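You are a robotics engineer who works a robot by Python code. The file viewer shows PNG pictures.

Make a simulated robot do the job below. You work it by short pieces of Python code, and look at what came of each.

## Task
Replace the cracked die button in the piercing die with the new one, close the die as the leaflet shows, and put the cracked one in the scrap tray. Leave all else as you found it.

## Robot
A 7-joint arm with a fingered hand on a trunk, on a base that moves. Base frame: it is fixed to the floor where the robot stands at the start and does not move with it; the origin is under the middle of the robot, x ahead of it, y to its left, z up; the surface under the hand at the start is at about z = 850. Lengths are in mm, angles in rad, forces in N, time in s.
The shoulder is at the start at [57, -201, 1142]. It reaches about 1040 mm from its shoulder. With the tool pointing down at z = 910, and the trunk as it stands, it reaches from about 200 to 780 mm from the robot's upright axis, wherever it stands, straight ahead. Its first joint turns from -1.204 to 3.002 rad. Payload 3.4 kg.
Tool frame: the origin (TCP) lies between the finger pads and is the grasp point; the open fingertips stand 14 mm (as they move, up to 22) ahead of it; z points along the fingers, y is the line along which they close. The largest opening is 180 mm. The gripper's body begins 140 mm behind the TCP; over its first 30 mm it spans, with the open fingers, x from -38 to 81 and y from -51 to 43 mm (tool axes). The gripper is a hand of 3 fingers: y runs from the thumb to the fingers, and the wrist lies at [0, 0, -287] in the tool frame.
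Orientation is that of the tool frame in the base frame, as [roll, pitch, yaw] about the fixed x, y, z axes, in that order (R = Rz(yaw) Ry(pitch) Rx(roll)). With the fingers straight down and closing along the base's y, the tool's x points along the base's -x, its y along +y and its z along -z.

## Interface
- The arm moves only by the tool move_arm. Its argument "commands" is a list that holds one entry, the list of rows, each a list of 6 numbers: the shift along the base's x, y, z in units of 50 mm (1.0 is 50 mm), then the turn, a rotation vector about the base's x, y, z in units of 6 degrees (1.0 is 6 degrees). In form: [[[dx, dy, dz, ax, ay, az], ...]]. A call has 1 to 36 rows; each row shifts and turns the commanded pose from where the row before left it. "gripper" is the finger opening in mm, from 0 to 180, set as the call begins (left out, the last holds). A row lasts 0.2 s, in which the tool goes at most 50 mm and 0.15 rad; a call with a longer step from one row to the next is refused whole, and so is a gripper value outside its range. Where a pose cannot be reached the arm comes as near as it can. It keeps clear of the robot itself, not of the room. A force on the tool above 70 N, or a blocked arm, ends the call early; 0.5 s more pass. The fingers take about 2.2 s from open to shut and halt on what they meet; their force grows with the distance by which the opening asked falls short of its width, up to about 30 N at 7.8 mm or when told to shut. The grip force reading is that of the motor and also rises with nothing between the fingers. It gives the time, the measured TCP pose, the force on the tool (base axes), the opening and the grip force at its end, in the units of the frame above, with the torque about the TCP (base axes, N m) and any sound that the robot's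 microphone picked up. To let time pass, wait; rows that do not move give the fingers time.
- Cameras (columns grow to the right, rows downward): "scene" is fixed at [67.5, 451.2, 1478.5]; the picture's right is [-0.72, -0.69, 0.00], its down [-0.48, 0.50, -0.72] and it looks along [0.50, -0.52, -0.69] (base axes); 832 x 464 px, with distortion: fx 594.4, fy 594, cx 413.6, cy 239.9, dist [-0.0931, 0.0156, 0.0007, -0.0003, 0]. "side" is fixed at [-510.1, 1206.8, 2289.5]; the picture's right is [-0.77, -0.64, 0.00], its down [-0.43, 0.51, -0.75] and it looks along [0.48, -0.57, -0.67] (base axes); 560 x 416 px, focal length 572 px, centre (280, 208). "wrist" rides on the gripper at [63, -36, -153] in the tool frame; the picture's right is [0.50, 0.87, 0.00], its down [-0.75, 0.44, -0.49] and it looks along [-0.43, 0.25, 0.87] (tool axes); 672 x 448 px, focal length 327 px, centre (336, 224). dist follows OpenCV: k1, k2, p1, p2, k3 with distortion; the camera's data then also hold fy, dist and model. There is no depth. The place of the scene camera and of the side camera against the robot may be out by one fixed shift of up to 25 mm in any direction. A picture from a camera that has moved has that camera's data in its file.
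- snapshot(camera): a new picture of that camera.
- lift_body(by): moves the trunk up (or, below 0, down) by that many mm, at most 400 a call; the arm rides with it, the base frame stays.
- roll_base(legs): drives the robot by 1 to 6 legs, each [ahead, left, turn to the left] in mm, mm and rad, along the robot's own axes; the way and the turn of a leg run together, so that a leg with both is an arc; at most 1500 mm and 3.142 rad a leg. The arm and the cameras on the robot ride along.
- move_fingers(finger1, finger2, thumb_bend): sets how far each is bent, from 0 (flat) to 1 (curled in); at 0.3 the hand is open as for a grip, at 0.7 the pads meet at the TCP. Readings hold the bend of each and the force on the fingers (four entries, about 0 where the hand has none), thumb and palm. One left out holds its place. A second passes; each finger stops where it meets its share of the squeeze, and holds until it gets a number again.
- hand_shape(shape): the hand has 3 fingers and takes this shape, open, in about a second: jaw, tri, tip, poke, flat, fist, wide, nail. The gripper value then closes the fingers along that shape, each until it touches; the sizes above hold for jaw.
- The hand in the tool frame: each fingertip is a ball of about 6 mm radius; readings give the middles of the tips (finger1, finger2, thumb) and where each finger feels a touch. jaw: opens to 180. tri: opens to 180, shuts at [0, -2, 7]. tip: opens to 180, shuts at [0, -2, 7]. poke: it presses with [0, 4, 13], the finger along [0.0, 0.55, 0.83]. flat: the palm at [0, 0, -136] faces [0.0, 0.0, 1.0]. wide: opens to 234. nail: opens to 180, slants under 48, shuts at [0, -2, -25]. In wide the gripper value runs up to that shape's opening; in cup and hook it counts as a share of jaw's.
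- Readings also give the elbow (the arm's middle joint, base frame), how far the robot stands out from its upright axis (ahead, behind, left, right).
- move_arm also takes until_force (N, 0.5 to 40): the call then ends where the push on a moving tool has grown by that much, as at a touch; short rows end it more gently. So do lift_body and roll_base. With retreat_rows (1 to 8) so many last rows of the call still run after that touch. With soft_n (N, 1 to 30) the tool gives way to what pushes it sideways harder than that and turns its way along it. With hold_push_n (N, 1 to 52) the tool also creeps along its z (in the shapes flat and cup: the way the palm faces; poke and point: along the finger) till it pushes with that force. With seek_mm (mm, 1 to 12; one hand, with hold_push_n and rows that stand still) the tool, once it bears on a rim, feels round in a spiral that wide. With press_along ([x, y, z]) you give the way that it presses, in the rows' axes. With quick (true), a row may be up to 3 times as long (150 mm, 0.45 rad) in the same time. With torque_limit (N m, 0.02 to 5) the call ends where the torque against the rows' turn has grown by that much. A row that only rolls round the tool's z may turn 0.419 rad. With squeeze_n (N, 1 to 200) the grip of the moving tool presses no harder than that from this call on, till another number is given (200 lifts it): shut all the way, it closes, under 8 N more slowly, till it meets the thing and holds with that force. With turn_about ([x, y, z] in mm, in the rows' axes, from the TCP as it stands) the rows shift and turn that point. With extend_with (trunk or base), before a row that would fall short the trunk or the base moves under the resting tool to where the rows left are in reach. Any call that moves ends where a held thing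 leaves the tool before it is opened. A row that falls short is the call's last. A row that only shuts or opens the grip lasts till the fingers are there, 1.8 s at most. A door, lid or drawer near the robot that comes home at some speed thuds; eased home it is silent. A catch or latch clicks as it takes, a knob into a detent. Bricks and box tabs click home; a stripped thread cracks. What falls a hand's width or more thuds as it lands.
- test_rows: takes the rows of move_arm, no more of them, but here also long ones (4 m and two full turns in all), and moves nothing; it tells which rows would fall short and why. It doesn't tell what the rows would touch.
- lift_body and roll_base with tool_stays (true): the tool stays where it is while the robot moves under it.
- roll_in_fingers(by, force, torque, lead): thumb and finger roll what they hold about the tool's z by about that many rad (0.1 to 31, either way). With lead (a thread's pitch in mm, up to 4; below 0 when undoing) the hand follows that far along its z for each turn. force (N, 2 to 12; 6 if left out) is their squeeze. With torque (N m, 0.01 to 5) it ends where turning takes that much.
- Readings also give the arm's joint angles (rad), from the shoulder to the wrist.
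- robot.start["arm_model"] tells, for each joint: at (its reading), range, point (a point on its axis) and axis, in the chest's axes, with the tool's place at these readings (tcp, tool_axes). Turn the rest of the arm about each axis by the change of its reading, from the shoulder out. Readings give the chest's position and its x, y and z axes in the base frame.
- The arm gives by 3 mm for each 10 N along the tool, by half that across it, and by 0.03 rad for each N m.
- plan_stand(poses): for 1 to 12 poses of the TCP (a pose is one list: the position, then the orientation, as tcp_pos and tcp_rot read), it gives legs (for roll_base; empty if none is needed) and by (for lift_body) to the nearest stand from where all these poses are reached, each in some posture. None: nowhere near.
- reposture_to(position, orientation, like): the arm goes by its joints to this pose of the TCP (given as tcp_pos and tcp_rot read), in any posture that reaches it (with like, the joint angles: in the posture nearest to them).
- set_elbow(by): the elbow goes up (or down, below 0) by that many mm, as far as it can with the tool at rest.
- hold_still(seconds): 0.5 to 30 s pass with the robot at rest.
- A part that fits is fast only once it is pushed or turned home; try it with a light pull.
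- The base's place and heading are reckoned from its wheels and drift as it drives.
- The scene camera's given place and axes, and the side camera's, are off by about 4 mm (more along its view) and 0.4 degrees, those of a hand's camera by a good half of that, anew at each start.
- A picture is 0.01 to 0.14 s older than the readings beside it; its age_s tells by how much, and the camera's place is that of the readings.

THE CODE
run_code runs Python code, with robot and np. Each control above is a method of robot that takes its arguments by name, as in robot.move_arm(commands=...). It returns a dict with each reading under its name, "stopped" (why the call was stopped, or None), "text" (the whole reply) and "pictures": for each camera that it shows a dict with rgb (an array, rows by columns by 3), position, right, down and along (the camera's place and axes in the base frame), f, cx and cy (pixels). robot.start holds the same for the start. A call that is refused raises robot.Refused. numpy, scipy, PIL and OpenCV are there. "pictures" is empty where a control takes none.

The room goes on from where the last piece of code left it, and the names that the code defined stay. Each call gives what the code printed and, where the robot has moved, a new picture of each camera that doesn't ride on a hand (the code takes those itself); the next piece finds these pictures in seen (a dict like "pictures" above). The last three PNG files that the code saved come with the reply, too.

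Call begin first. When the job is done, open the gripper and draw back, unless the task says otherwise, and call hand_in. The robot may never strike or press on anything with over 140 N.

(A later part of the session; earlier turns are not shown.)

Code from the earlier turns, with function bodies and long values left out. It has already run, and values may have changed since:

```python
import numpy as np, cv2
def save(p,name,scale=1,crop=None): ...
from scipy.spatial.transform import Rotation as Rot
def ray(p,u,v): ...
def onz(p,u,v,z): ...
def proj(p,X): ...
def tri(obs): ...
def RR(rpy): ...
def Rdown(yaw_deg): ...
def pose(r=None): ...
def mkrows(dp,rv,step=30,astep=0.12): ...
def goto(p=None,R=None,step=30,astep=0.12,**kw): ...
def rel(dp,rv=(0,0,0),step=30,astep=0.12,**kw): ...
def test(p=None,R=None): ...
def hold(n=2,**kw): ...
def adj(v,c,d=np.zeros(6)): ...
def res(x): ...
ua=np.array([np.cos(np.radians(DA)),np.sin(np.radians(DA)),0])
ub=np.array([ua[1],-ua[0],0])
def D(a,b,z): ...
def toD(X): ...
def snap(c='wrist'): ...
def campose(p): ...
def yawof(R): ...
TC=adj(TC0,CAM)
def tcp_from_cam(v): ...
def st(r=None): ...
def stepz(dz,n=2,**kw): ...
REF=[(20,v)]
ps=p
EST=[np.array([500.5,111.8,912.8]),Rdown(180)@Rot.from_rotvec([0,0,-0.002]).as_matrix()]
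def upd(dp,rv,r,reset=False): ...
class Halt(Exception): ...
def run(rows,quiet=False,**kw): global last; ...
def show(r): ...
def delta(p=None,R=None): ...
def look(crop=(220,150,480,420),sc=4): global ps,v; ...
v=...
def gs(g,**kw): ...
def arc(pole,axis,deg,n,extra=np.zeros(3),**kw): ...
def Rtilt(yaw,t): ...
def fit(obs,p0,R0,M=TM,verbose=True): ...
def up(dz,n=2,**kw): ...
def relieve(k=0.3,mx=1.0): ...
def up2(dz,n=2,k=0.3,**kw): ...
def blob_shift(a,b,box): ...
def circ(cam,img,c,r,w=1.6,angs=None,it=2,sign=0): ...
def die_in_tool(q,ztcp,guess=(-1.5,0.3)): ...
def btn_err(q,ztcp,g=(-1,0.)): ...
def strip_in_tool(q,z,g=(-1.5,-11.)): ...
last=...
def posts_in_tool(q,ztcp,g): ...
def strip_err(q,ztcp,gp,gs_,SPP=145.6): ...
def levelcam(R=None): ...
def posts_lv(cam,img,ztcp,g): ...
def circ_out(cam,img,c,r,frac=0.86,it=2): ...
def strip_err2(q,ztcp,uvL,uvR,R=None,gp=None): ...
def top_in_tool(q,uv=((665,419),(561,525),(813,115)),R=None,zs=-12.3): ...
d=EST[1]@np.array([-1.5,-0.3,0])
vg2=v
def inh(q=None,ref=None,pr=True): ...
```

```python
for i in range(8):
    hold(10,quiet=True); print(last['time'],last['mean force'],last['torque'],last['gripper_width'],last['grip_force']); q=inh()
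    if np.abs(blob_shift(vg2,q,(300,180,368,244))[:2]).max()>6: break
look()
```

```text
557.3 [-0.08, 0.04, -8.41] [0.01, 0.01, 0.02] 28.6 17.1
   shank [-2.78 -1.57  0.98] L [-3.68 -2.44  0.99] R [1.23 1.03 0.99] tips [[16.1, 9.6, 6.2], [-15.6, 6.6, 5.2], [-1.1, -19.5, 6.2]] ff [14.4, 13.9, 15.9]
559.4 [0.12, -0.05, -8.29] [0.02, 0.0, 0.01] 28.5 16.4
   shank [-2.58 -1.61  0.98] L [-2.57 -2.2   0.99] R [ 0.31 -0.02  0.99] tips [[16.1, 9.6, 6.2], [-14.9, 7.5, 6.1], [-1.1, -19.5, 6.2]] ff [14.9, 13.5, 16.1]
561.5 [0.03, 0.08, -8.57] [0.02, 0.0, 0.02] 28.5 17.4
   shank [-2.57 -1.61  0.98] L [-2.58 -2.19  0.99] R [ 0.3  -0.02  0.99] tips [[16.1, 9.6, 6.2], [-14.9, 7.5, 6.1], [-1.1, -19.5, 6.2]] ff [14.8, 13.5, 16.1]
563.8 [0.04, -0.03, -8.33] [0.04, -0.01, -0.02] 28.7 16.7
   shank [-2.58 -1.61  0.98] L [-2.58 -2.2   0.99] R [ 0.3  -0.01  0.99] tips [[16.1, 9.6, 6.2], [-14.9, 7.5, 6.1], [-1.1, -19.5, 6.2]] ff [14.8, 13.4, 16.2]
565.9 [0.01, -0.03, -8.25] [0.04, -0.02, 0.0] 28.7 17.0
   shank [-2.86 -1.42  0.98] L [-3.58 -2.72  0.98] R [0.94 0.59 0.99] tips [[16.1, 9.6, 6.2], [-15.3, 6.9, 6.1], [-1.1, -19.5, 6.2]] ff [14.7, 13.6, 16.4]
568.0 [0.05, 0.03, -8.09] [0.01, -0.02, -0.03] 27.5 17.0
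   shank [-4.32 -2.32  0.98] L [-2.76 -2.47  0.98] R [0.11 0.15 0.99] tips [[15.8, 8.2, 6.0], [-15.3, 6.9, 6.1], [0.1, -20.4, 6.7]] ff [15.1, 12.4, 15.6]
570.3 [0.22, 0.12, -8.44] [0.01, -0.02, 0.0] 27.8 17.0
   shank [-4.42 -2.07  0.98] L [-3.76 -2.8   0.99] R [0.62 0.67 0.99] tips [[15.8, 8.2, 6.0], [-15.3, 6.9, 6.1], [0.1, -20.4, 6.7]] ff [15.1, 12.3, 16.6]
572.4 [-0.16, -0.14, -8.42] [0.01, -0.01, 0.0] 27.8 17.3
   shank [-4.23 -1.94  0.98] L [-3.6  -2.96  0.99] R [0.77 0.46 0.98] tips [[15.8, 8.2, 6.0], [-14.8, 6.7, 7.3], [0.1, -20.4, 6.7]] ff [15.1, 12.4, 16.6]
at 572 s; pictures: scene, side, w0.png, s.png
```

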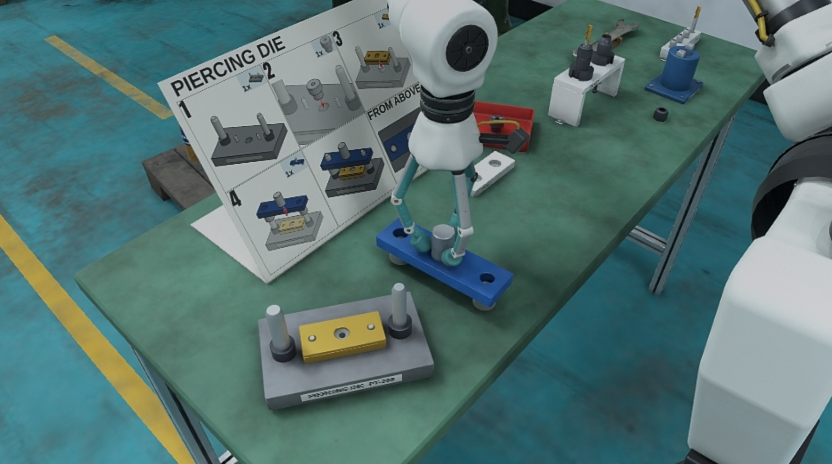

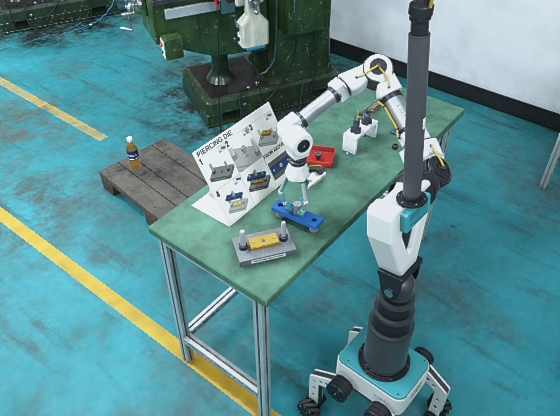

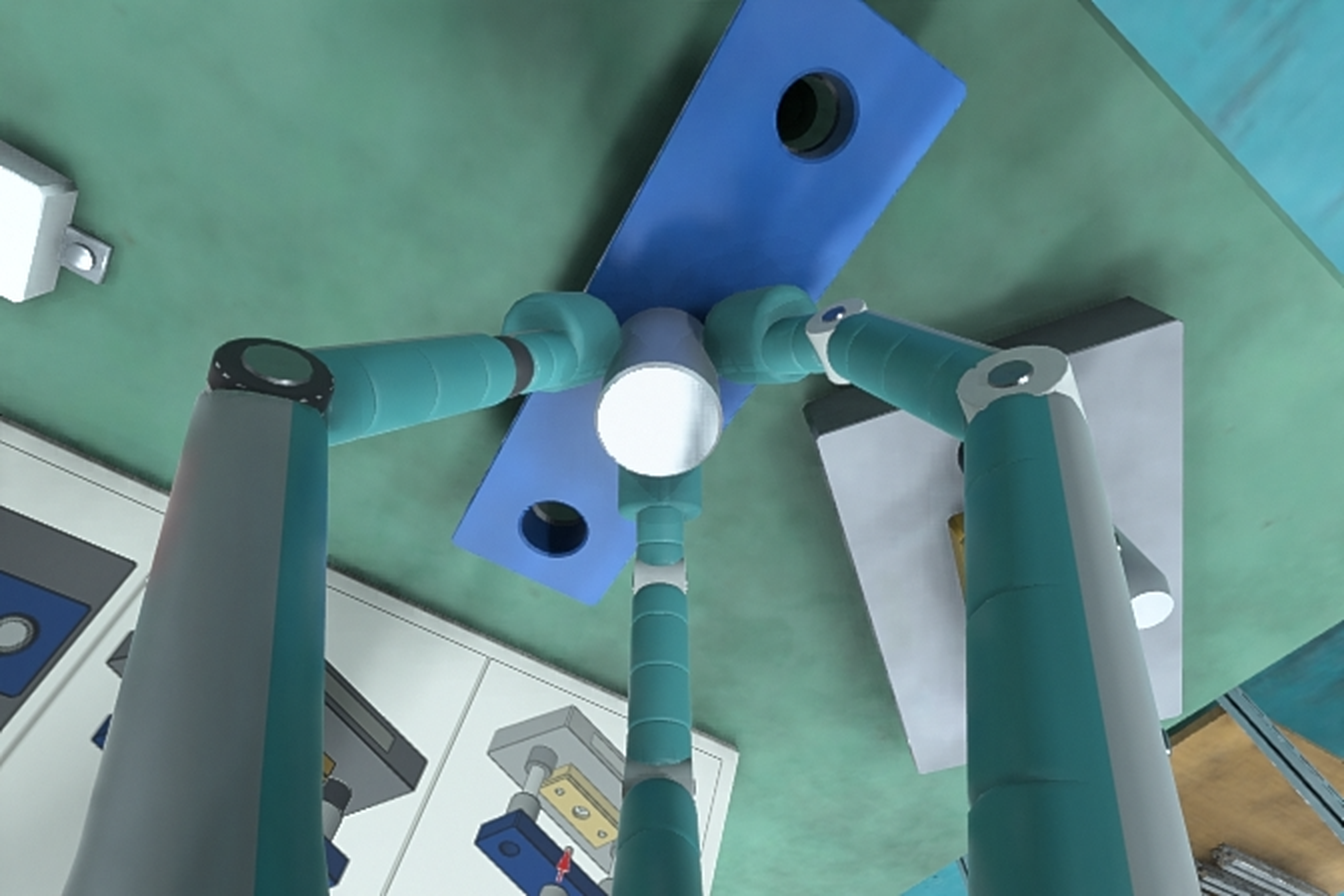

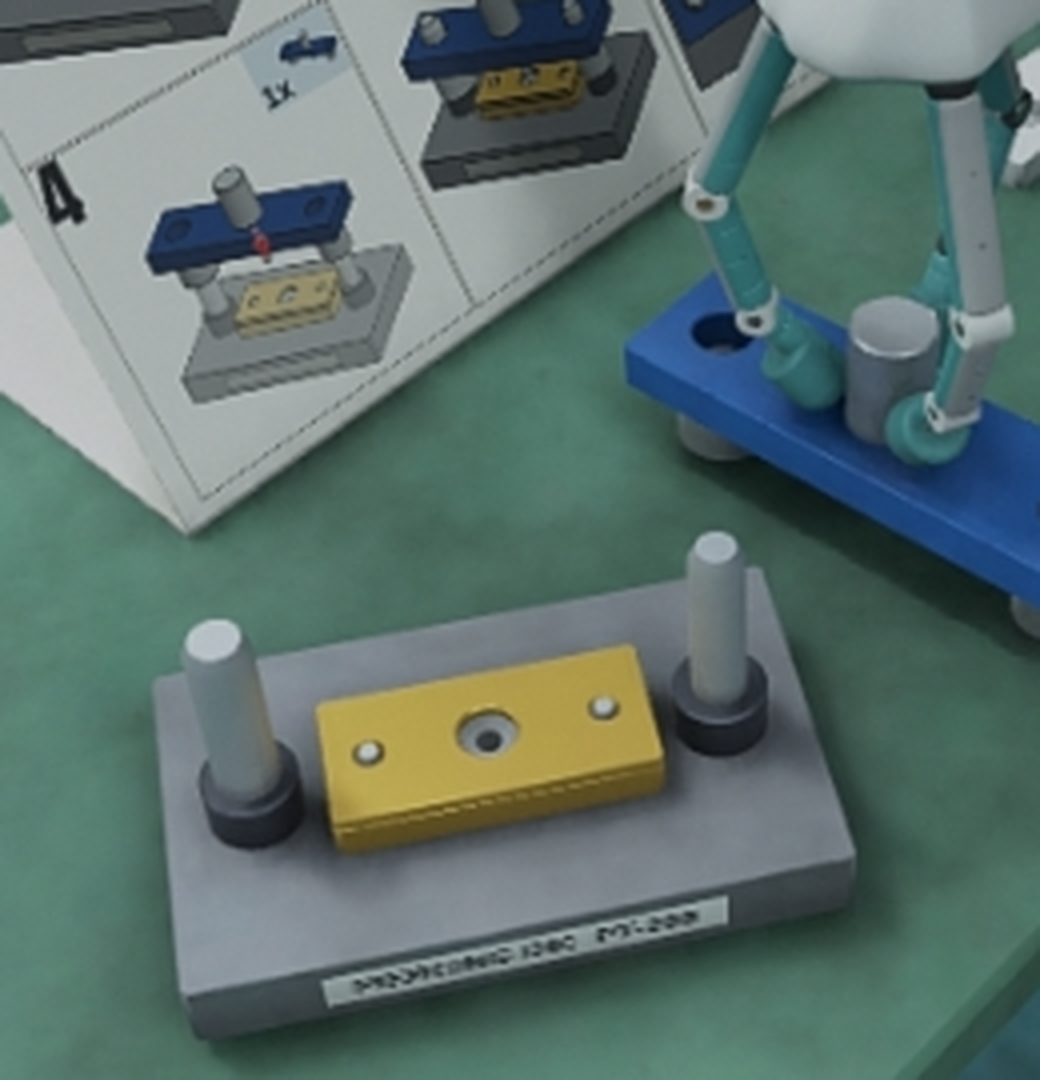

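```python
for i in range(10):
    hold(12,quiet=True); print(last['time'],last['mean force'],last['gripper_width'],last['grip_force'],last['bend']); q=inh()
    if np.abs(blob_shift(vg2,q,(300,180,368,244))[:2]).max()>8: break
look()
```

```text
574.9 [-0.01, 0.21, -8.49] 27.9 17.6 [0.65, 0.65, 0.63]
   shank [-3.79 -1.79  0.98] L [-2.89 -2.69  0.99] R [0.13 0.03 0.99] tips [[15.8, 8.2, 6.0], [-14.8, 6.7, 7.3], [0.1, -20.4, 6.7]] ff [15.7, 12.4, 16.6]
578.0 [-0.05, -0.12, -8.44] 27.9 16.7 [0.65, 0.65, 0.63]
   shank [-3.94 -1.76  0.98] L [-3.3  -2.74  0.99] R [0.72 0.36 0.98] tips [[15.8, 8.2, 6.0], [-14.8, 6.7, 7.3], [0.1, -20.4, 6.7]] ff [15.4, 12.1, 16.6]
581.1 [0.07, 0.06, -8.11] 28.3 16.9 [0.65, 0.65, 0.63]
   shank [-3.78 -1.59  0.98] L [-3.49 -2.76  0.99] R [0.63 0.23 0.99] tips [[15.8, 8.2, 6.0], [-14.8, 6.7, 7.3], [0.1, -20.4, 6.7]] ff [15.5, 12.2, 16.7]
584.2 [-0.05, 0.05, -8.3] 28.1 16.8 [0.65, 0.65, 0.63]
   shank [-3.85 -1.67  0.98] L [-3.5  -2.79  0.99] R [0.72 0.35 0.99] tips [[15.8, 8.2, 6.0], [-14.8, 6.7, 7.3], [0.1, -20.4, 6.7]] ff [15.5, 12.2, 17.0]
587.3 [-0.17, -0.01, -8.47] 28.1 16.5 [0.65, 0.65, 0.63]
   shank [-3.76 -1.66  0.98] L [-3.46 -2.83  0.99] R [0.75 0.59 0.99] tips [[15.8, 8.2, 6.0], [-14.8, 6.7, 7.3], [0.1, -20.4, 6.7]] ff [15.6, 12.3, 17.0]
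590.4 [-0.06, 0.17, -8.48] 28.1 17.1 [0.65, 0.65, 0.63]
   shank [-3.69 -1.81  0.98] L [-3.63 -2.89  0.99] R [0.69 0.42 0.98] tips [[15.8, 8.2, 6.0], [-14.8, 6.7, 7.3], [0.1, -20.4, 6.7]] ff [15.4, 12.2, 16.8]
593.5 [0.11, -0.07, -8.28] 28.2 17.7 [0.65, 0.65, 0.63]
   shank [-3.54 -1.81  0.98] L [-3.42 -2.71  0.99] R [0.76 0.47 0.98] tips [[15.8, 8.2, 6.0], [-14.8, 6.7, 7.3], [0.1, -20.4, 6.7]] ff [15.3, 12.1, 16.5]
596.6 [0.15, -0.06, -8.34] 28.1 17.2 [0.65, 0.65, 0.63]
   shank [-3.42 -1.78  0.98] L [-3.19 -2.66  0.99] R [0.67 0.35 0.98] tips [[15.8, 8.2, 6.0], [-14.8, 6.7, 7.3], [0.1, -20.4, 6.7]] ff [15.6, 12.0, 16.7]
599.7 [0.09, 0.01, -8.28] 28.2 17.2 [0.65, 0.65, 0.63]
   shank [-2.92 -1.28  0.99] L [-3.62 -2.82  0.99] R [1.07 1.09 0.99] tips [[15.7, 9.2, 6.5], [-15.7, 7.9, 7.3], [-0.2, -19.0, 5.8]] ff [15.8, 12.0, 16.9]
602.8 [-0.02, -0.01, -8.43] 28.8 17.2 [0.65, 0.65, 0.63]
   shank [-2.97 -1.35  0.98] L [-3.71 -2.89  0.99] R [0.97 0.95 0.99] tips [[15.6, 7.7, 5.8], [-15.7, 7.9, 7.3], [-0.2, -19.0, 5.8]] ff [15.6, 12.1, 16.5]
at 603 s; pictures: scene, side, w0.png, s.png
```

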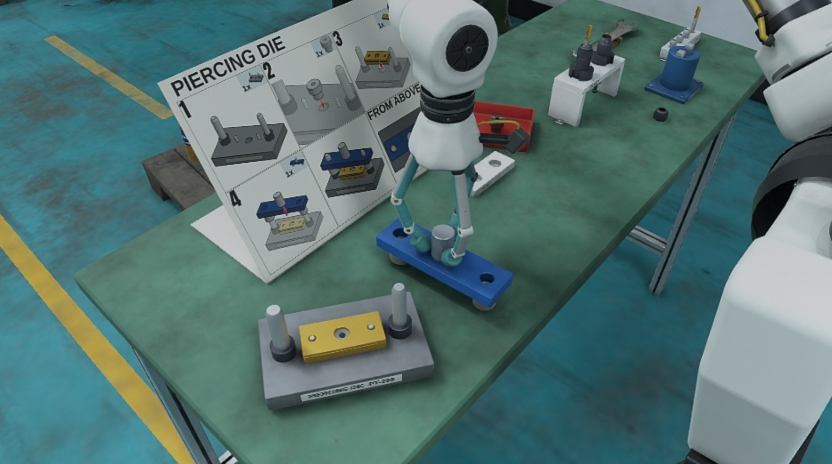

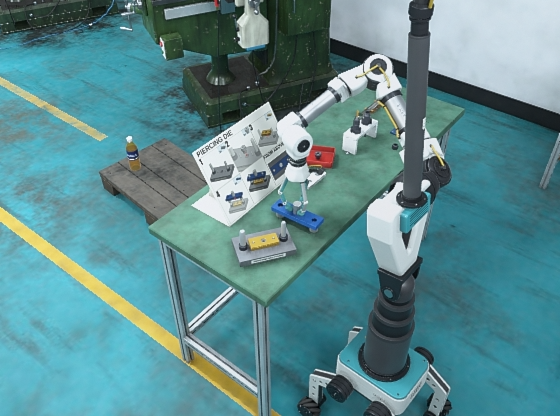

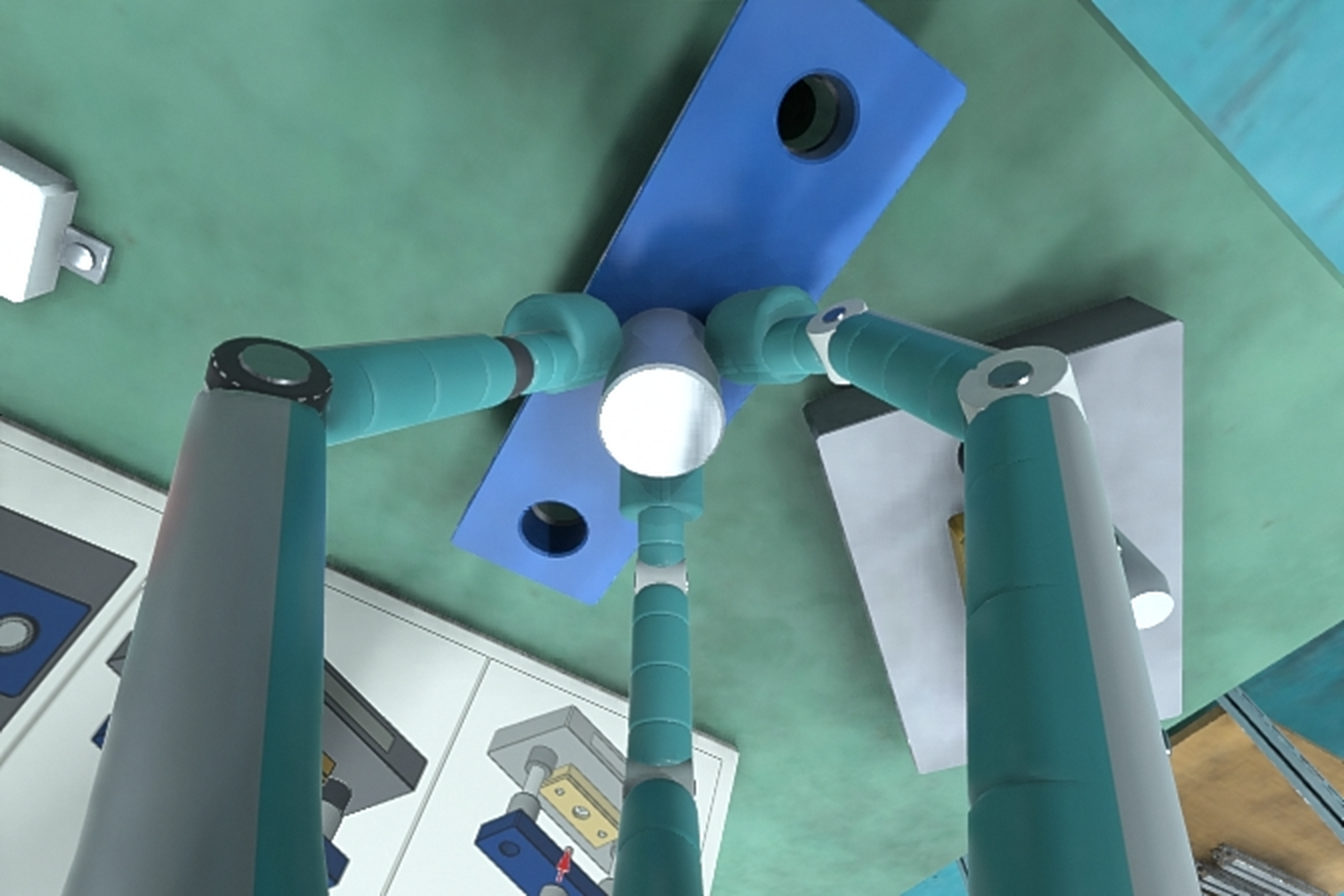

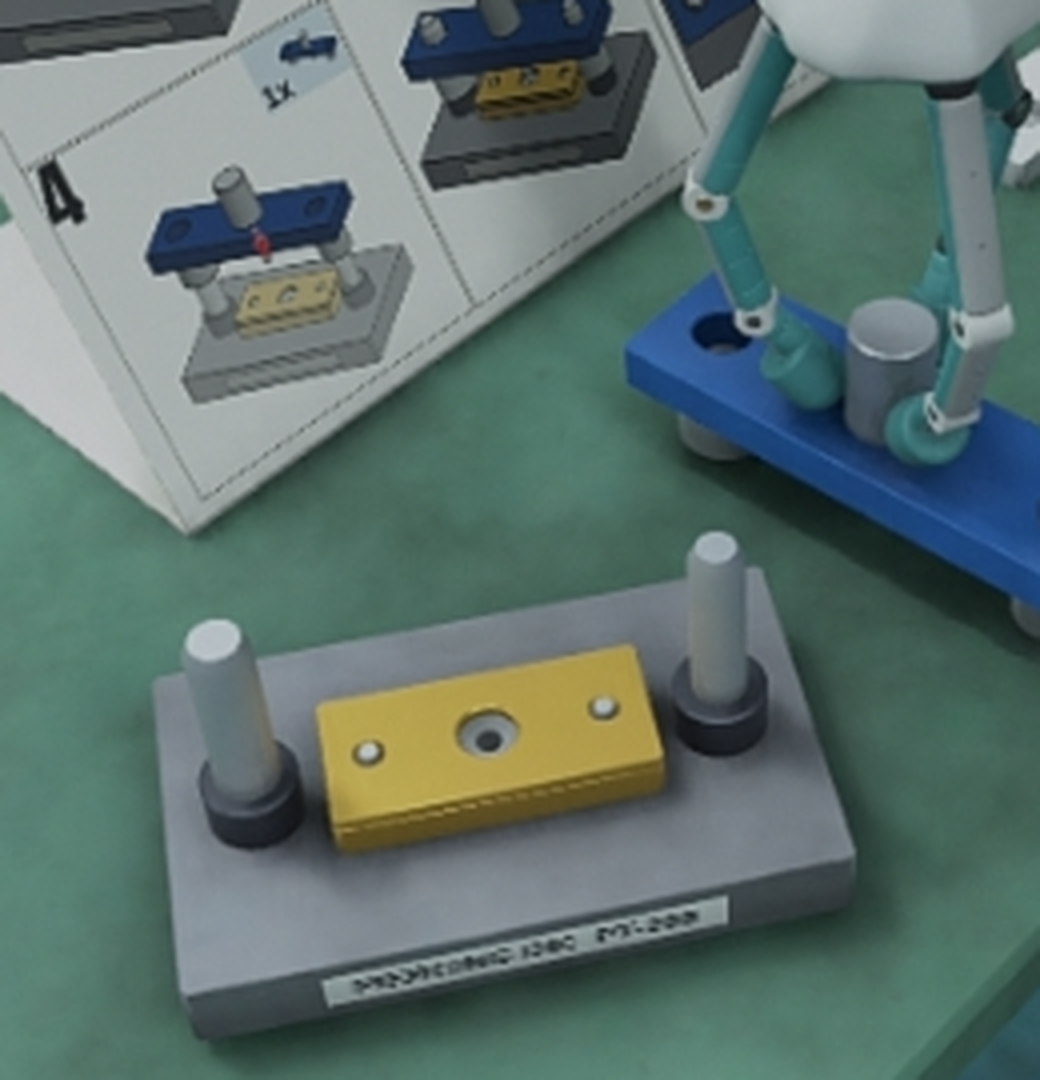

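```python
rel([10,-15,3],step=4,quiet=True); inh()
for y in (23,40,57.3):
    goto(None,Rdown(y),astep=0.035,quiet=True); inh()
hold(4); inh()
look()
```

```text
shank [-3.14 -1.55  0.98] L [-3.79 -2.75  0.99] R [0.92 1.16 0.97] tips [[15.6, 7.7, 5.8], [-15.7, 7.9, 7.3], [-0.2, -19.0, 5.8]] ff [16.0, 12.0, 16.8]
   shank [-3.35 -1.44  0.94] L [-3.86 -3.09  0.98] R [0.69 0.76 0.96] tips [[15.6, 7.7, 5.8], [-16.2, 6.4, 6.8], [-0.3, -19.6, 5.1]] ff [15.6, 11.8, 16.3]
   shank [-3.19 -1.51  0.94] L [-4.04 -3.18  0.99] R [0.99 1.34 0.94] tips [[15.6, 7.7, 5.8], [-16.2, 6.4, 6.8], [0.3, -18.9, 5.7]] ff [15.5, 11.8, 16.3]
   shank [-3.82 -1.83  0.94] L [-3.96 -3.33  0.99] R [0.67 1.8  0.94] tips [[15.6, 7.7, 5.8], [-16.2, 6.4, 6.8], [-0.3, -21.0, 5.8]] ff [15.5, 11.7, 16.3]
t 613.5 pos [446.4, -14.0, 930.6] est [446.9 -13.4 930.2] F [-0.19, 0.05, -8.24] T [0.02, -0.02, 0.01] w 28.3 ff [15.7, 11.8, 16.3]  []
   shank [-3.48 -1.59  0.95] L [-4.18 -3.36  0.98] R [0.87 2.01 0.94] tips [[15.6, 7.7, 5.8], [-16.2, 6.4, 6.8], [-0.3, -20.3, 6.8]] ff [15.7, 11.8, 16.3]
at 613 s; pictures: scene, side, w0.png, s.png
```

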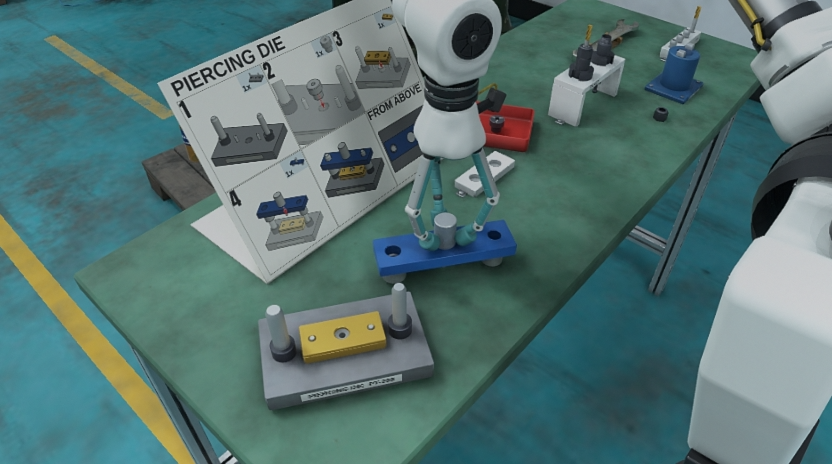

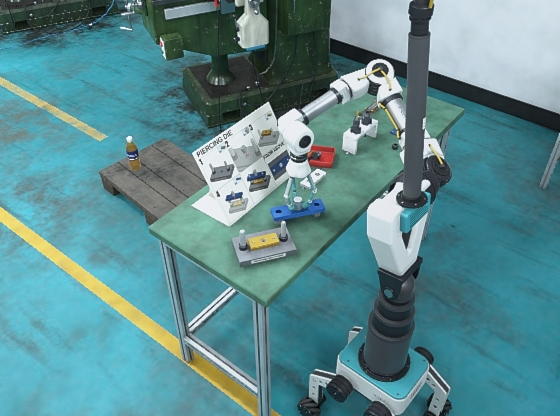

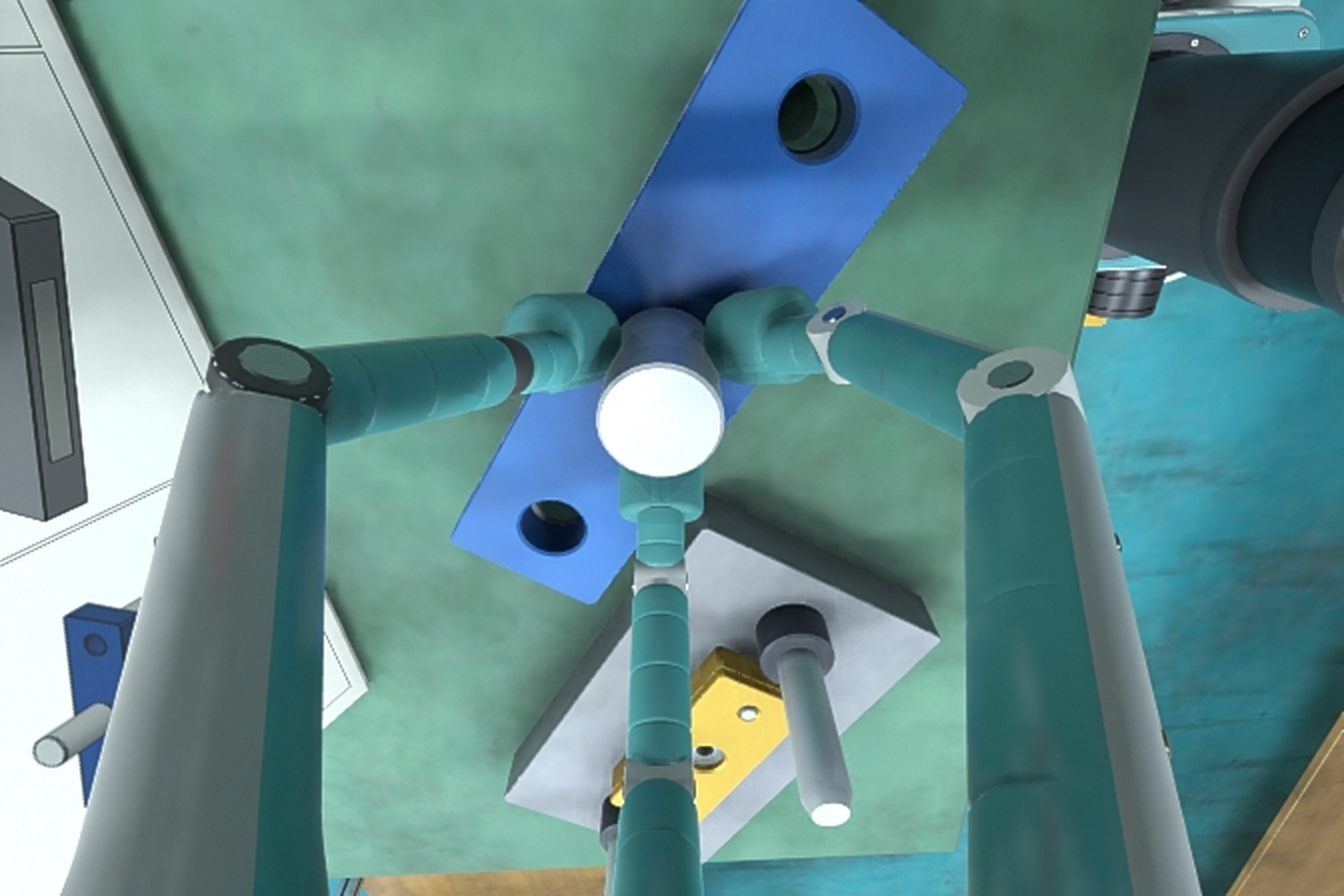

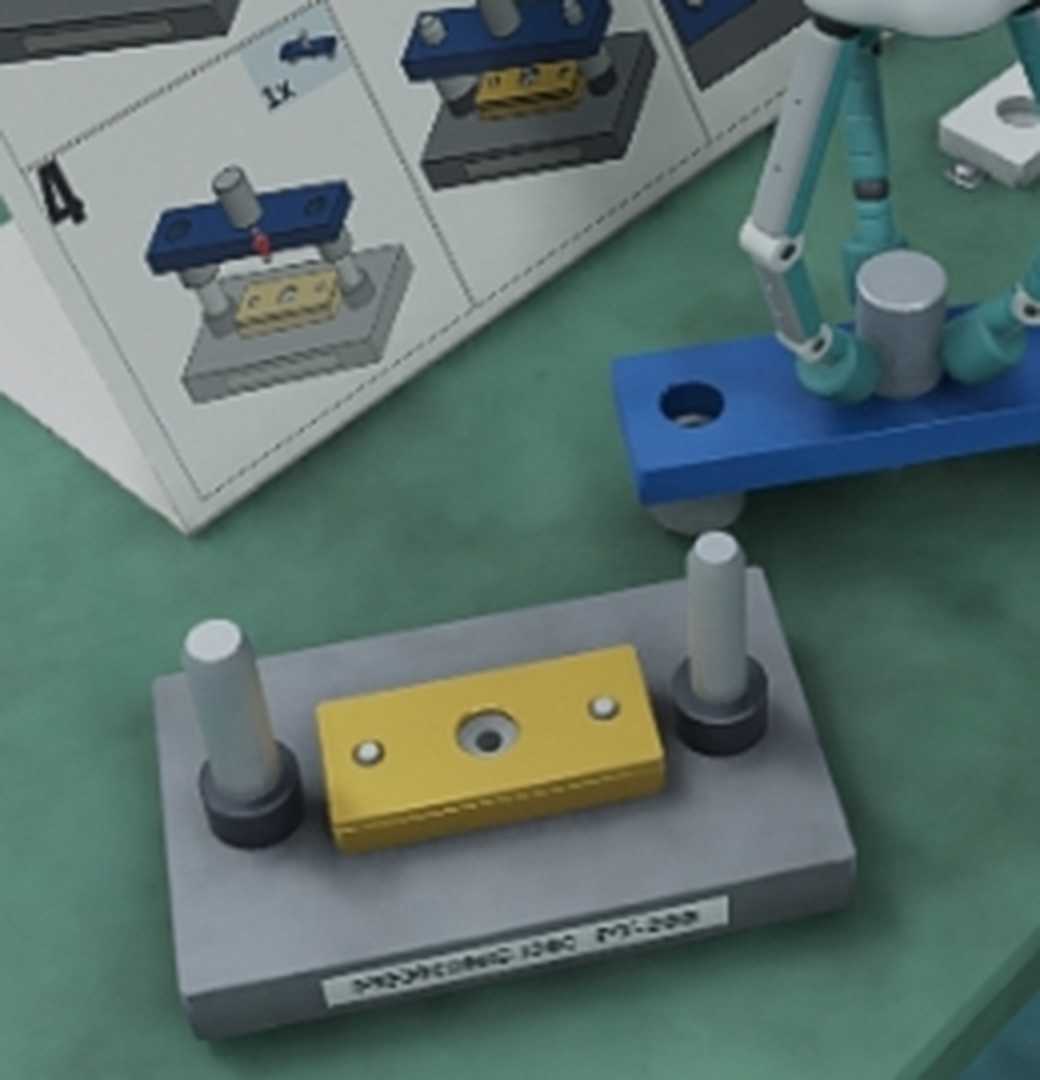

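```python
from scipy.optimize import least_squares
zs0=-14.6
S0=onz(TC,668/2,424/2,zs0)
s_,L_,R_0=top_in_tool(vg2,uv=((668,424),(561,534),(816,113)),zs=zs0)
P0=np.array([s_,L_,R_0, onz(TC,459/2,548/2,zs0+40.5), onz(TC,607/2,609/2,zs0+40.5), onz(TC,961/2,75/2,zs0+40.5)])
print(P0.round(2))
BX=[(300,180,368,244),(259,249,302,285),(383,29,433,85),(224,264,242,283),(292,294,310,310),(466,24,490,56)]
def pose_in_hand(q,pr=True):
    sh=np.array([blob_shift(vg2,q,b) for b in BX])
    uv0=proj(TC,P0); uv=uv0+sh[:,:2]; w=np.array([1,1,1,.7,.5,.7])*(sh[:,2]>0.85)
    c=np.array([0,0,7.])
    def res(x):
        Q=c+x[:3]+Rot.from_rotvec(x[3:]).apply(P0-c)
        return np.r_[((proj(TC,Q)-uv)*w[:,None]).ravel(),x[2]*0.3]
    r=least_squares(res,np.zeros(6)); x=r.x
    B=np.array([[-73,1,zs0+40.5+46],[73,1,zs0+40.5+46]]); B[:,:2]=P0[1:3,:2]
    Bn=c+x[:3]+Rot.from_rotvec(x[3:]).apply(B-c)
    if pr: print('shift',x[:3].round(2),'rot deg',np.degrees(x[3:]).round(2),'rms %.2f'%np.sqrt(np.mean(r.fun**2)),'bush bottoms',Bn.round(1).tolist(),'q',sh[:,2].round(2))
    return x,Bn
pose_in_hand(v)
def smooth(dp,n):
    t=np.linspace(0,1,n+1); s=(1-np.cos(np.pi*t))/2
    return [np.r_[np.array(dp)*d/50,0,0,0] for d in np.diff(s)]
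run(smooth([0,0,1052-EST[0][2]],14)); q=inh(); pose_in_hand(q)
look()
```

```text
shank [-0.76  1.57] 14.67 L [-73.1   1. ] 12.17 R [73.5   0.75] 10.30 mid [0.2  0.87] sp 146.60 ang -0.10
[[ -0.76   1.57 -14.6 ]
 [-73.1    1.    25.9 ]
 [ 73.5    0.75  25.9 ]
 [-95.38 -27.06  25.9 ]
 [-94.82  29.69  25.9 ]
 [ 97.59  25.42  25.9 ]]
shift [-0.52 -1.32  1.33] rot deg [-0.53  0.47  1.7 ] rms 0.12 bush bottoms [[-73.1, -1.9, 73.8], [73.4, 2.2, 72.6]] q [0.94 0.98 0.94 0.67 0.47 0.56]
t 617.0 pos [446.6, -14.3, 1052.5] est [ 446.9  -13.6 1052.1] F [-0.1, -0.2, -8.4] T [-0.02, 0.01, -0.01] w 28.4 ff [15.8, 11.8, 16.2]  []
   shank [-3.34 -1.71  0.94] L [-4.02 -3.49  0.98] R [10.   10.    0.49] tips [[15.6, 7.7, 5.8], [-14.8, 8.3, 7.0], [-0.1, -19.3, 5.5]] ff [15.8, 11.8, 16.2]
shift [ 0.32 -0.02 -0.  ] rot deg [-4.66  0.68  3.92] rms 0.00 bush bottoms [[-72.1, 1.3, 72.7], [74.2, 11.0, 70.5]] q [0.94 0.98 0.49 0.56 0.38 0.43]
at 617 s; pictures: scene, side, w0.png, s.png
```

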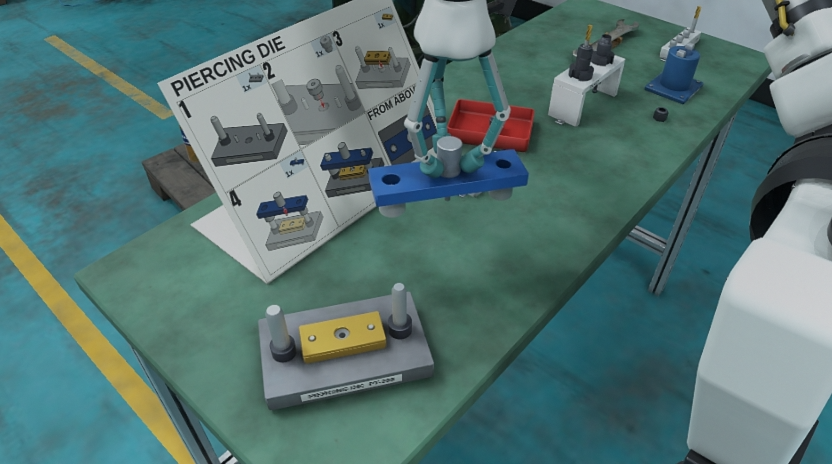

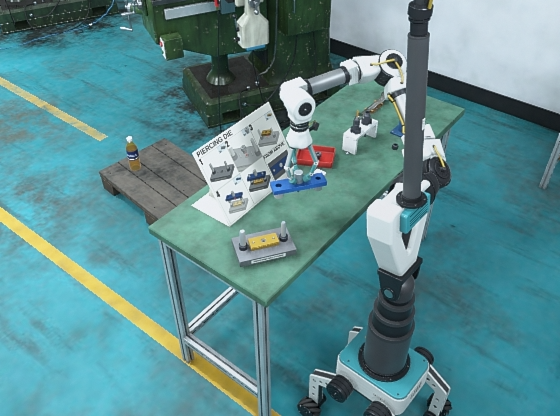

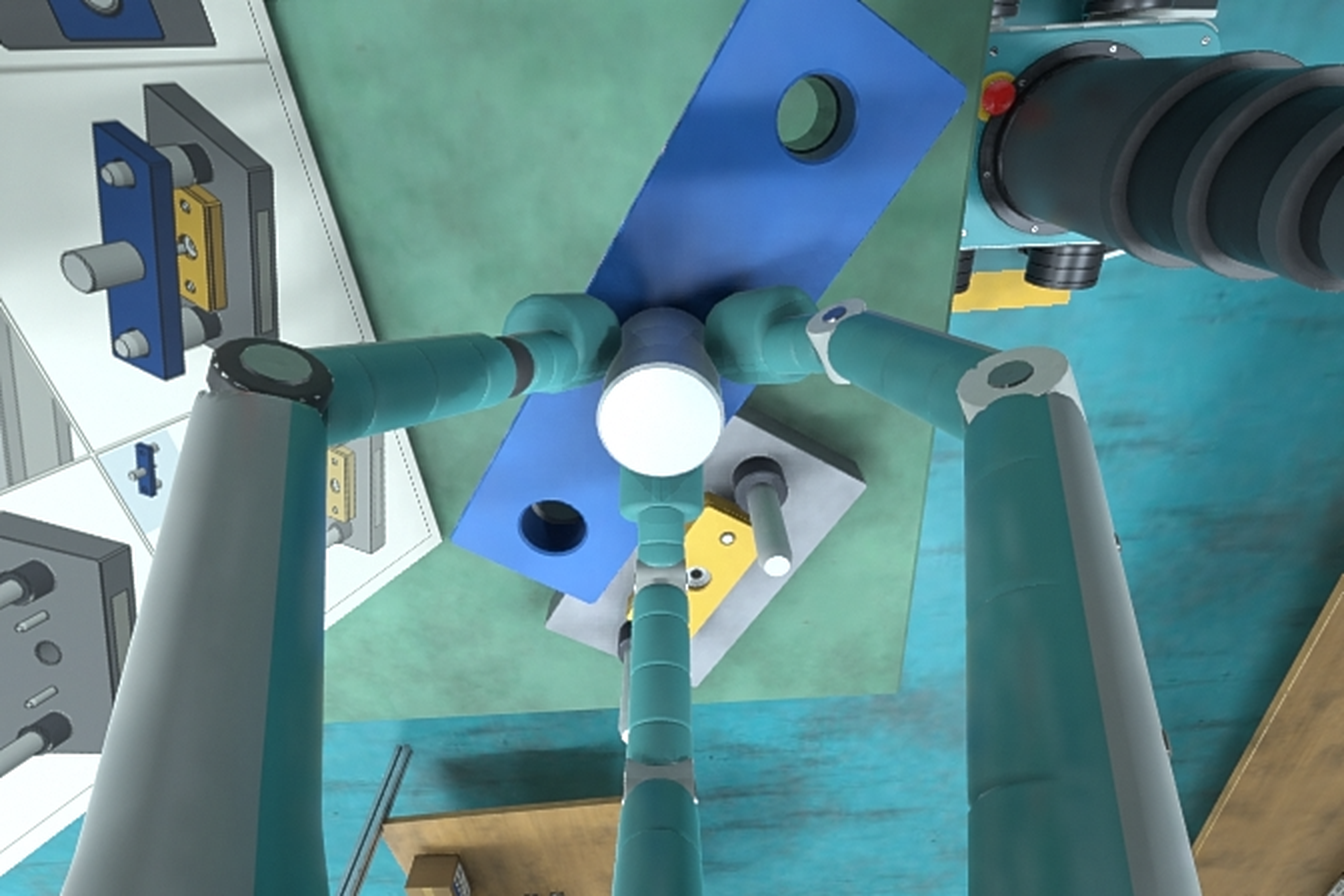

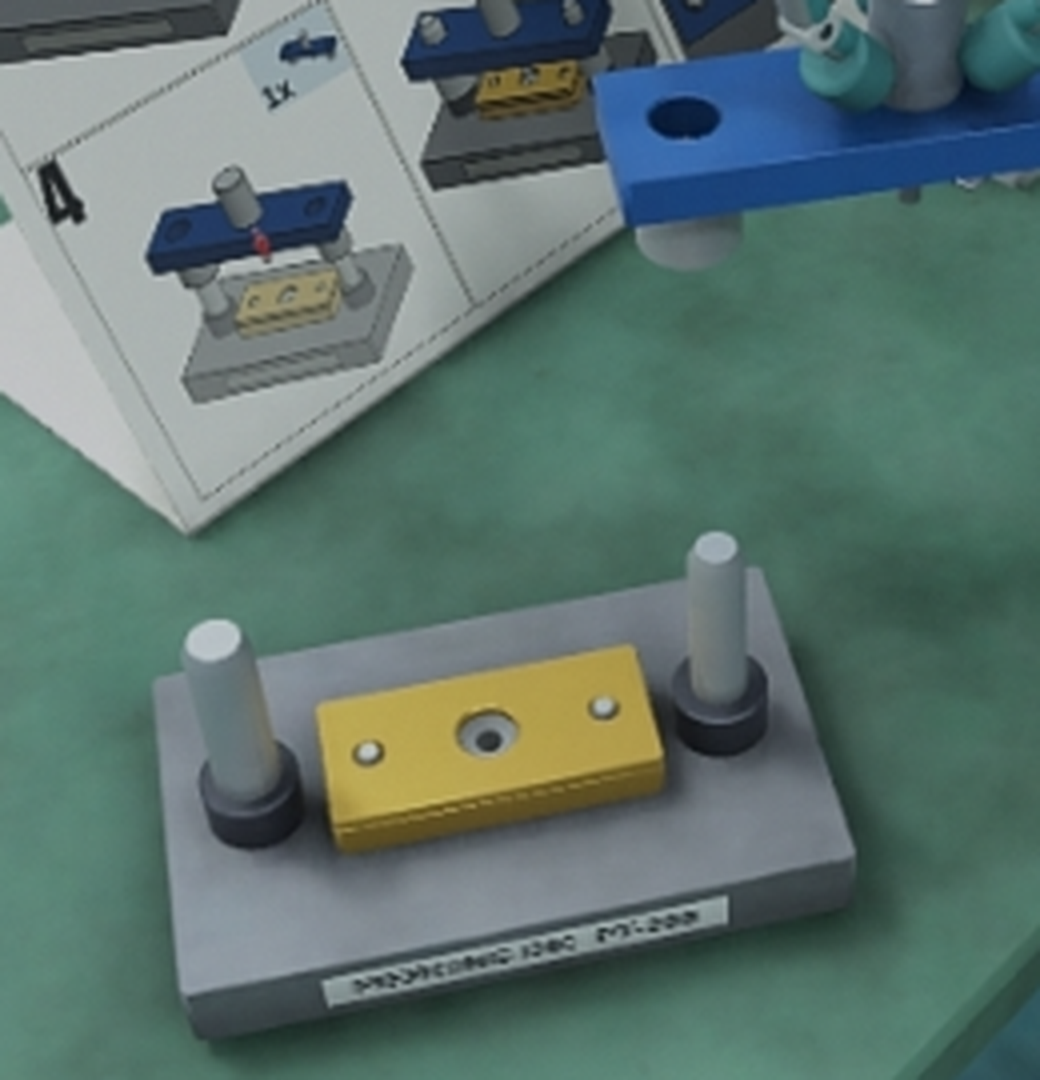

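```python
UV=((660,420),(553,526),(817,117))
top_in_tool(v,uv=UV,zs=zs0)
dp,rv=delta(np.array([438.5,181,1052.]),Rdown(58.9))
rows=smooth(dp,22)
for r in rows: r[3:]=rv/np.radians(6)/len(rows)
run(rows+[np.zeros(6)]*3)
look((230,150,450,400),4)
top_in_tool(v,uv=UV,zs=zs0)
print(last['tcp_rot'],last['fingertips'])
```

```text
shank [-0.47 -0.51] 14.88 L [-71.89  -2.53] 11.92 R [72.94  1.29] 10.51 mid [ 0.52 -0.62] sp 144.88 ang 1.51
t 622.7 pos [438.4, 180.7, 1051.8] est [ 438.5  180.9 1052. ] F [-0.12, 0.12, -8.42] T [0.02, 0.02, -0.01] w 28.3 ff [15.9, 12.1, 16.4]  []
shank [-0.32 -0.55] 14.99 L [-71.54  -3.34] 11.84 R [73.02  1.67] 10.53 mid [ 0.74 -0.84] sp 144.64 ang 1.98
[3.138, 0.001, -2.117] [[15.6, 7.7, 5.8], [-14.7, 7.0, 6.8], [-0.1, -19.3, 5.5]]
at 623 s; pictures: scene, side, w0.png, s.png
```

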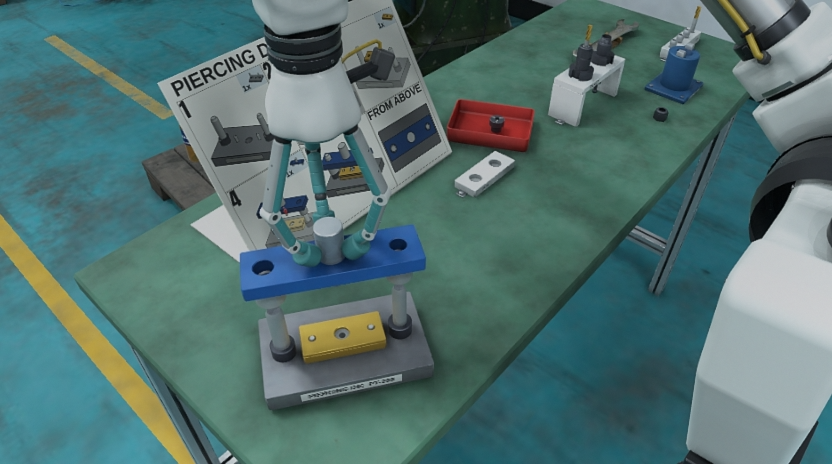

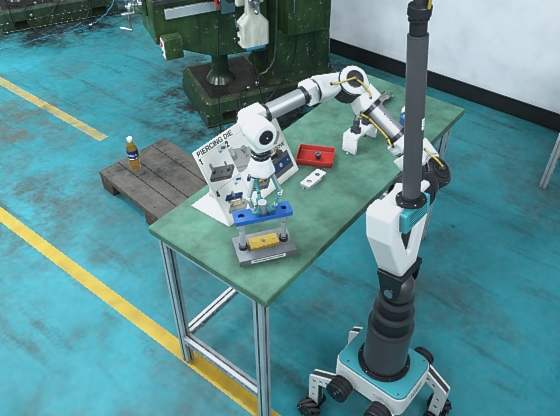

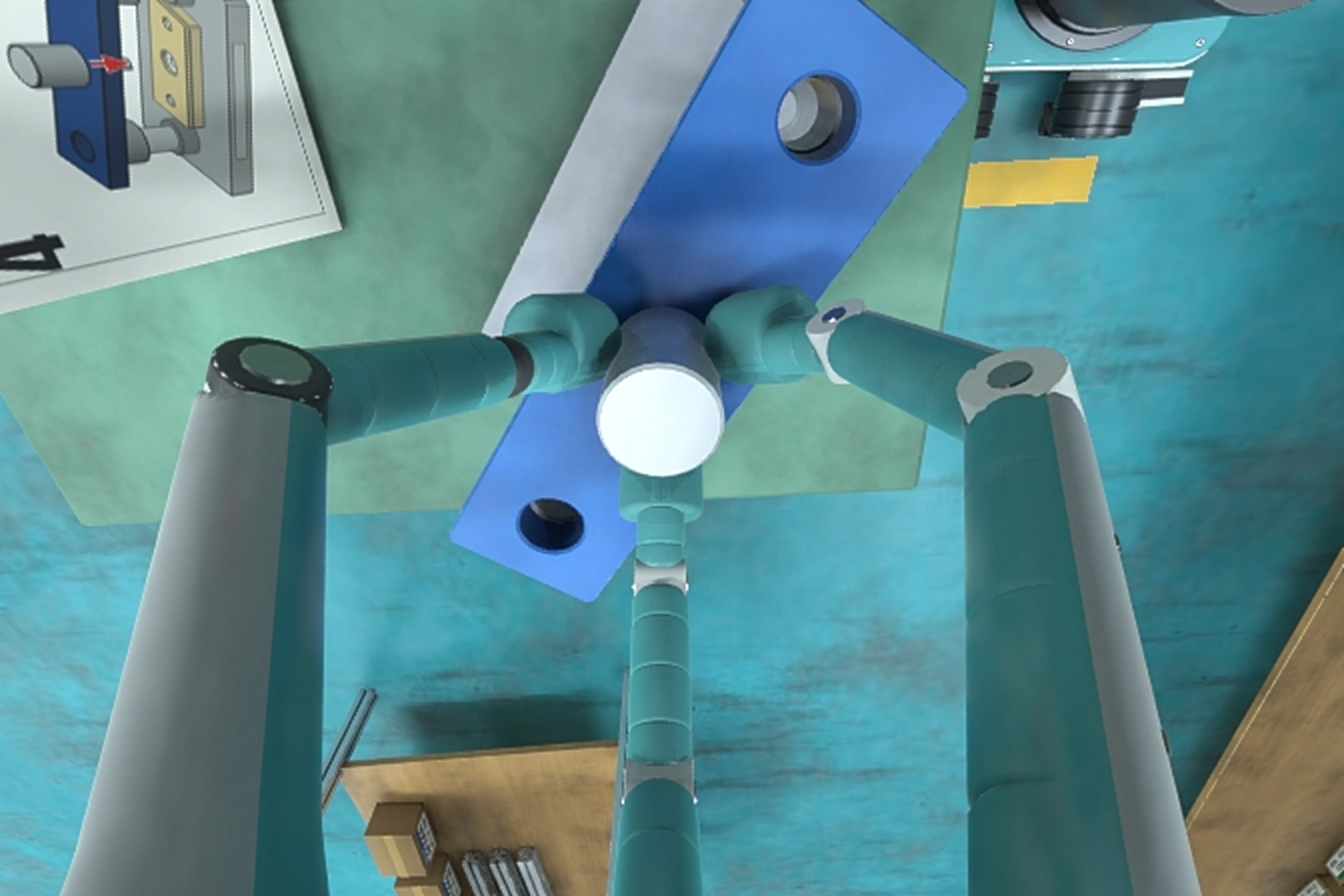

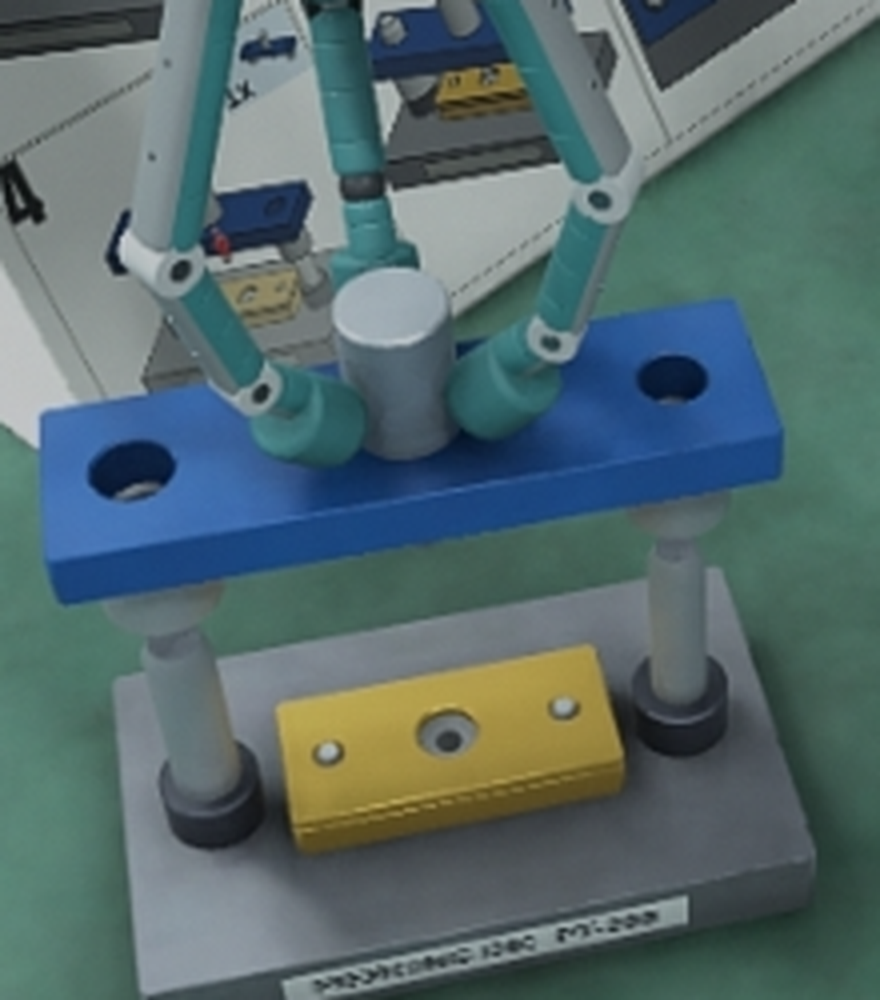

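```python
save(v,'w1.png',10,(375,25,440,90))
for nm,uvp,uvh in (('L',(273.5,310),(263,267.5)),('R',(398.75,286.75),(398.25,244.75))):
    p=onz(ps,*uvp,957.0)
    for zh in (1019,1021,1023):
        h=onz(ps,*uvh,zh); d=h-p
        print(nm,zh,'post',p.round(1),'hole-post a %.1f b %.1f'%(d@ua[:3] if len(ua)==3 else d[:2]@ua, d@ub[:3] if len(ub)==3 else d[:2]@ub))
print([h for h,_ in REF])
from PIL import Image
ims=[Image.fromarray(np.asarray(q['rgb'],np.uint8)).crop((375,25,440,90)).resize((325,325),Image.BICUBIC) for h,q in REF]
W=Image.new('RGB',(325*4,650))
for i,im in enumerate(ims[:8]): W.paste(im,(325*(i%4),325*(i//4)))
W.save('w2.png')
```

```text
L 1019 post [480.2 249.  957. ] hole-post a 0.5 b 8.0
L 1021 post [480.2 249.  957. ] hole-post a 0.3 b 5.9
L 1023 post [480.2 249.  957. ] hole-post a 0.1 b 3.9
R 1019 post [402.2 125.2 957. ] hole-post a -2.0 b 6.7
R 1021 post [402.2 125.2 957. ] hole-post a -1.6 b 4.7
R 1023 post [402.2 125.2 957. ] hole-post a -1.2 b 2.6
[20, 30, 40, 50, 60, 70, 80, 95]
at 623 s; pictures: w1.png, w2.png
```

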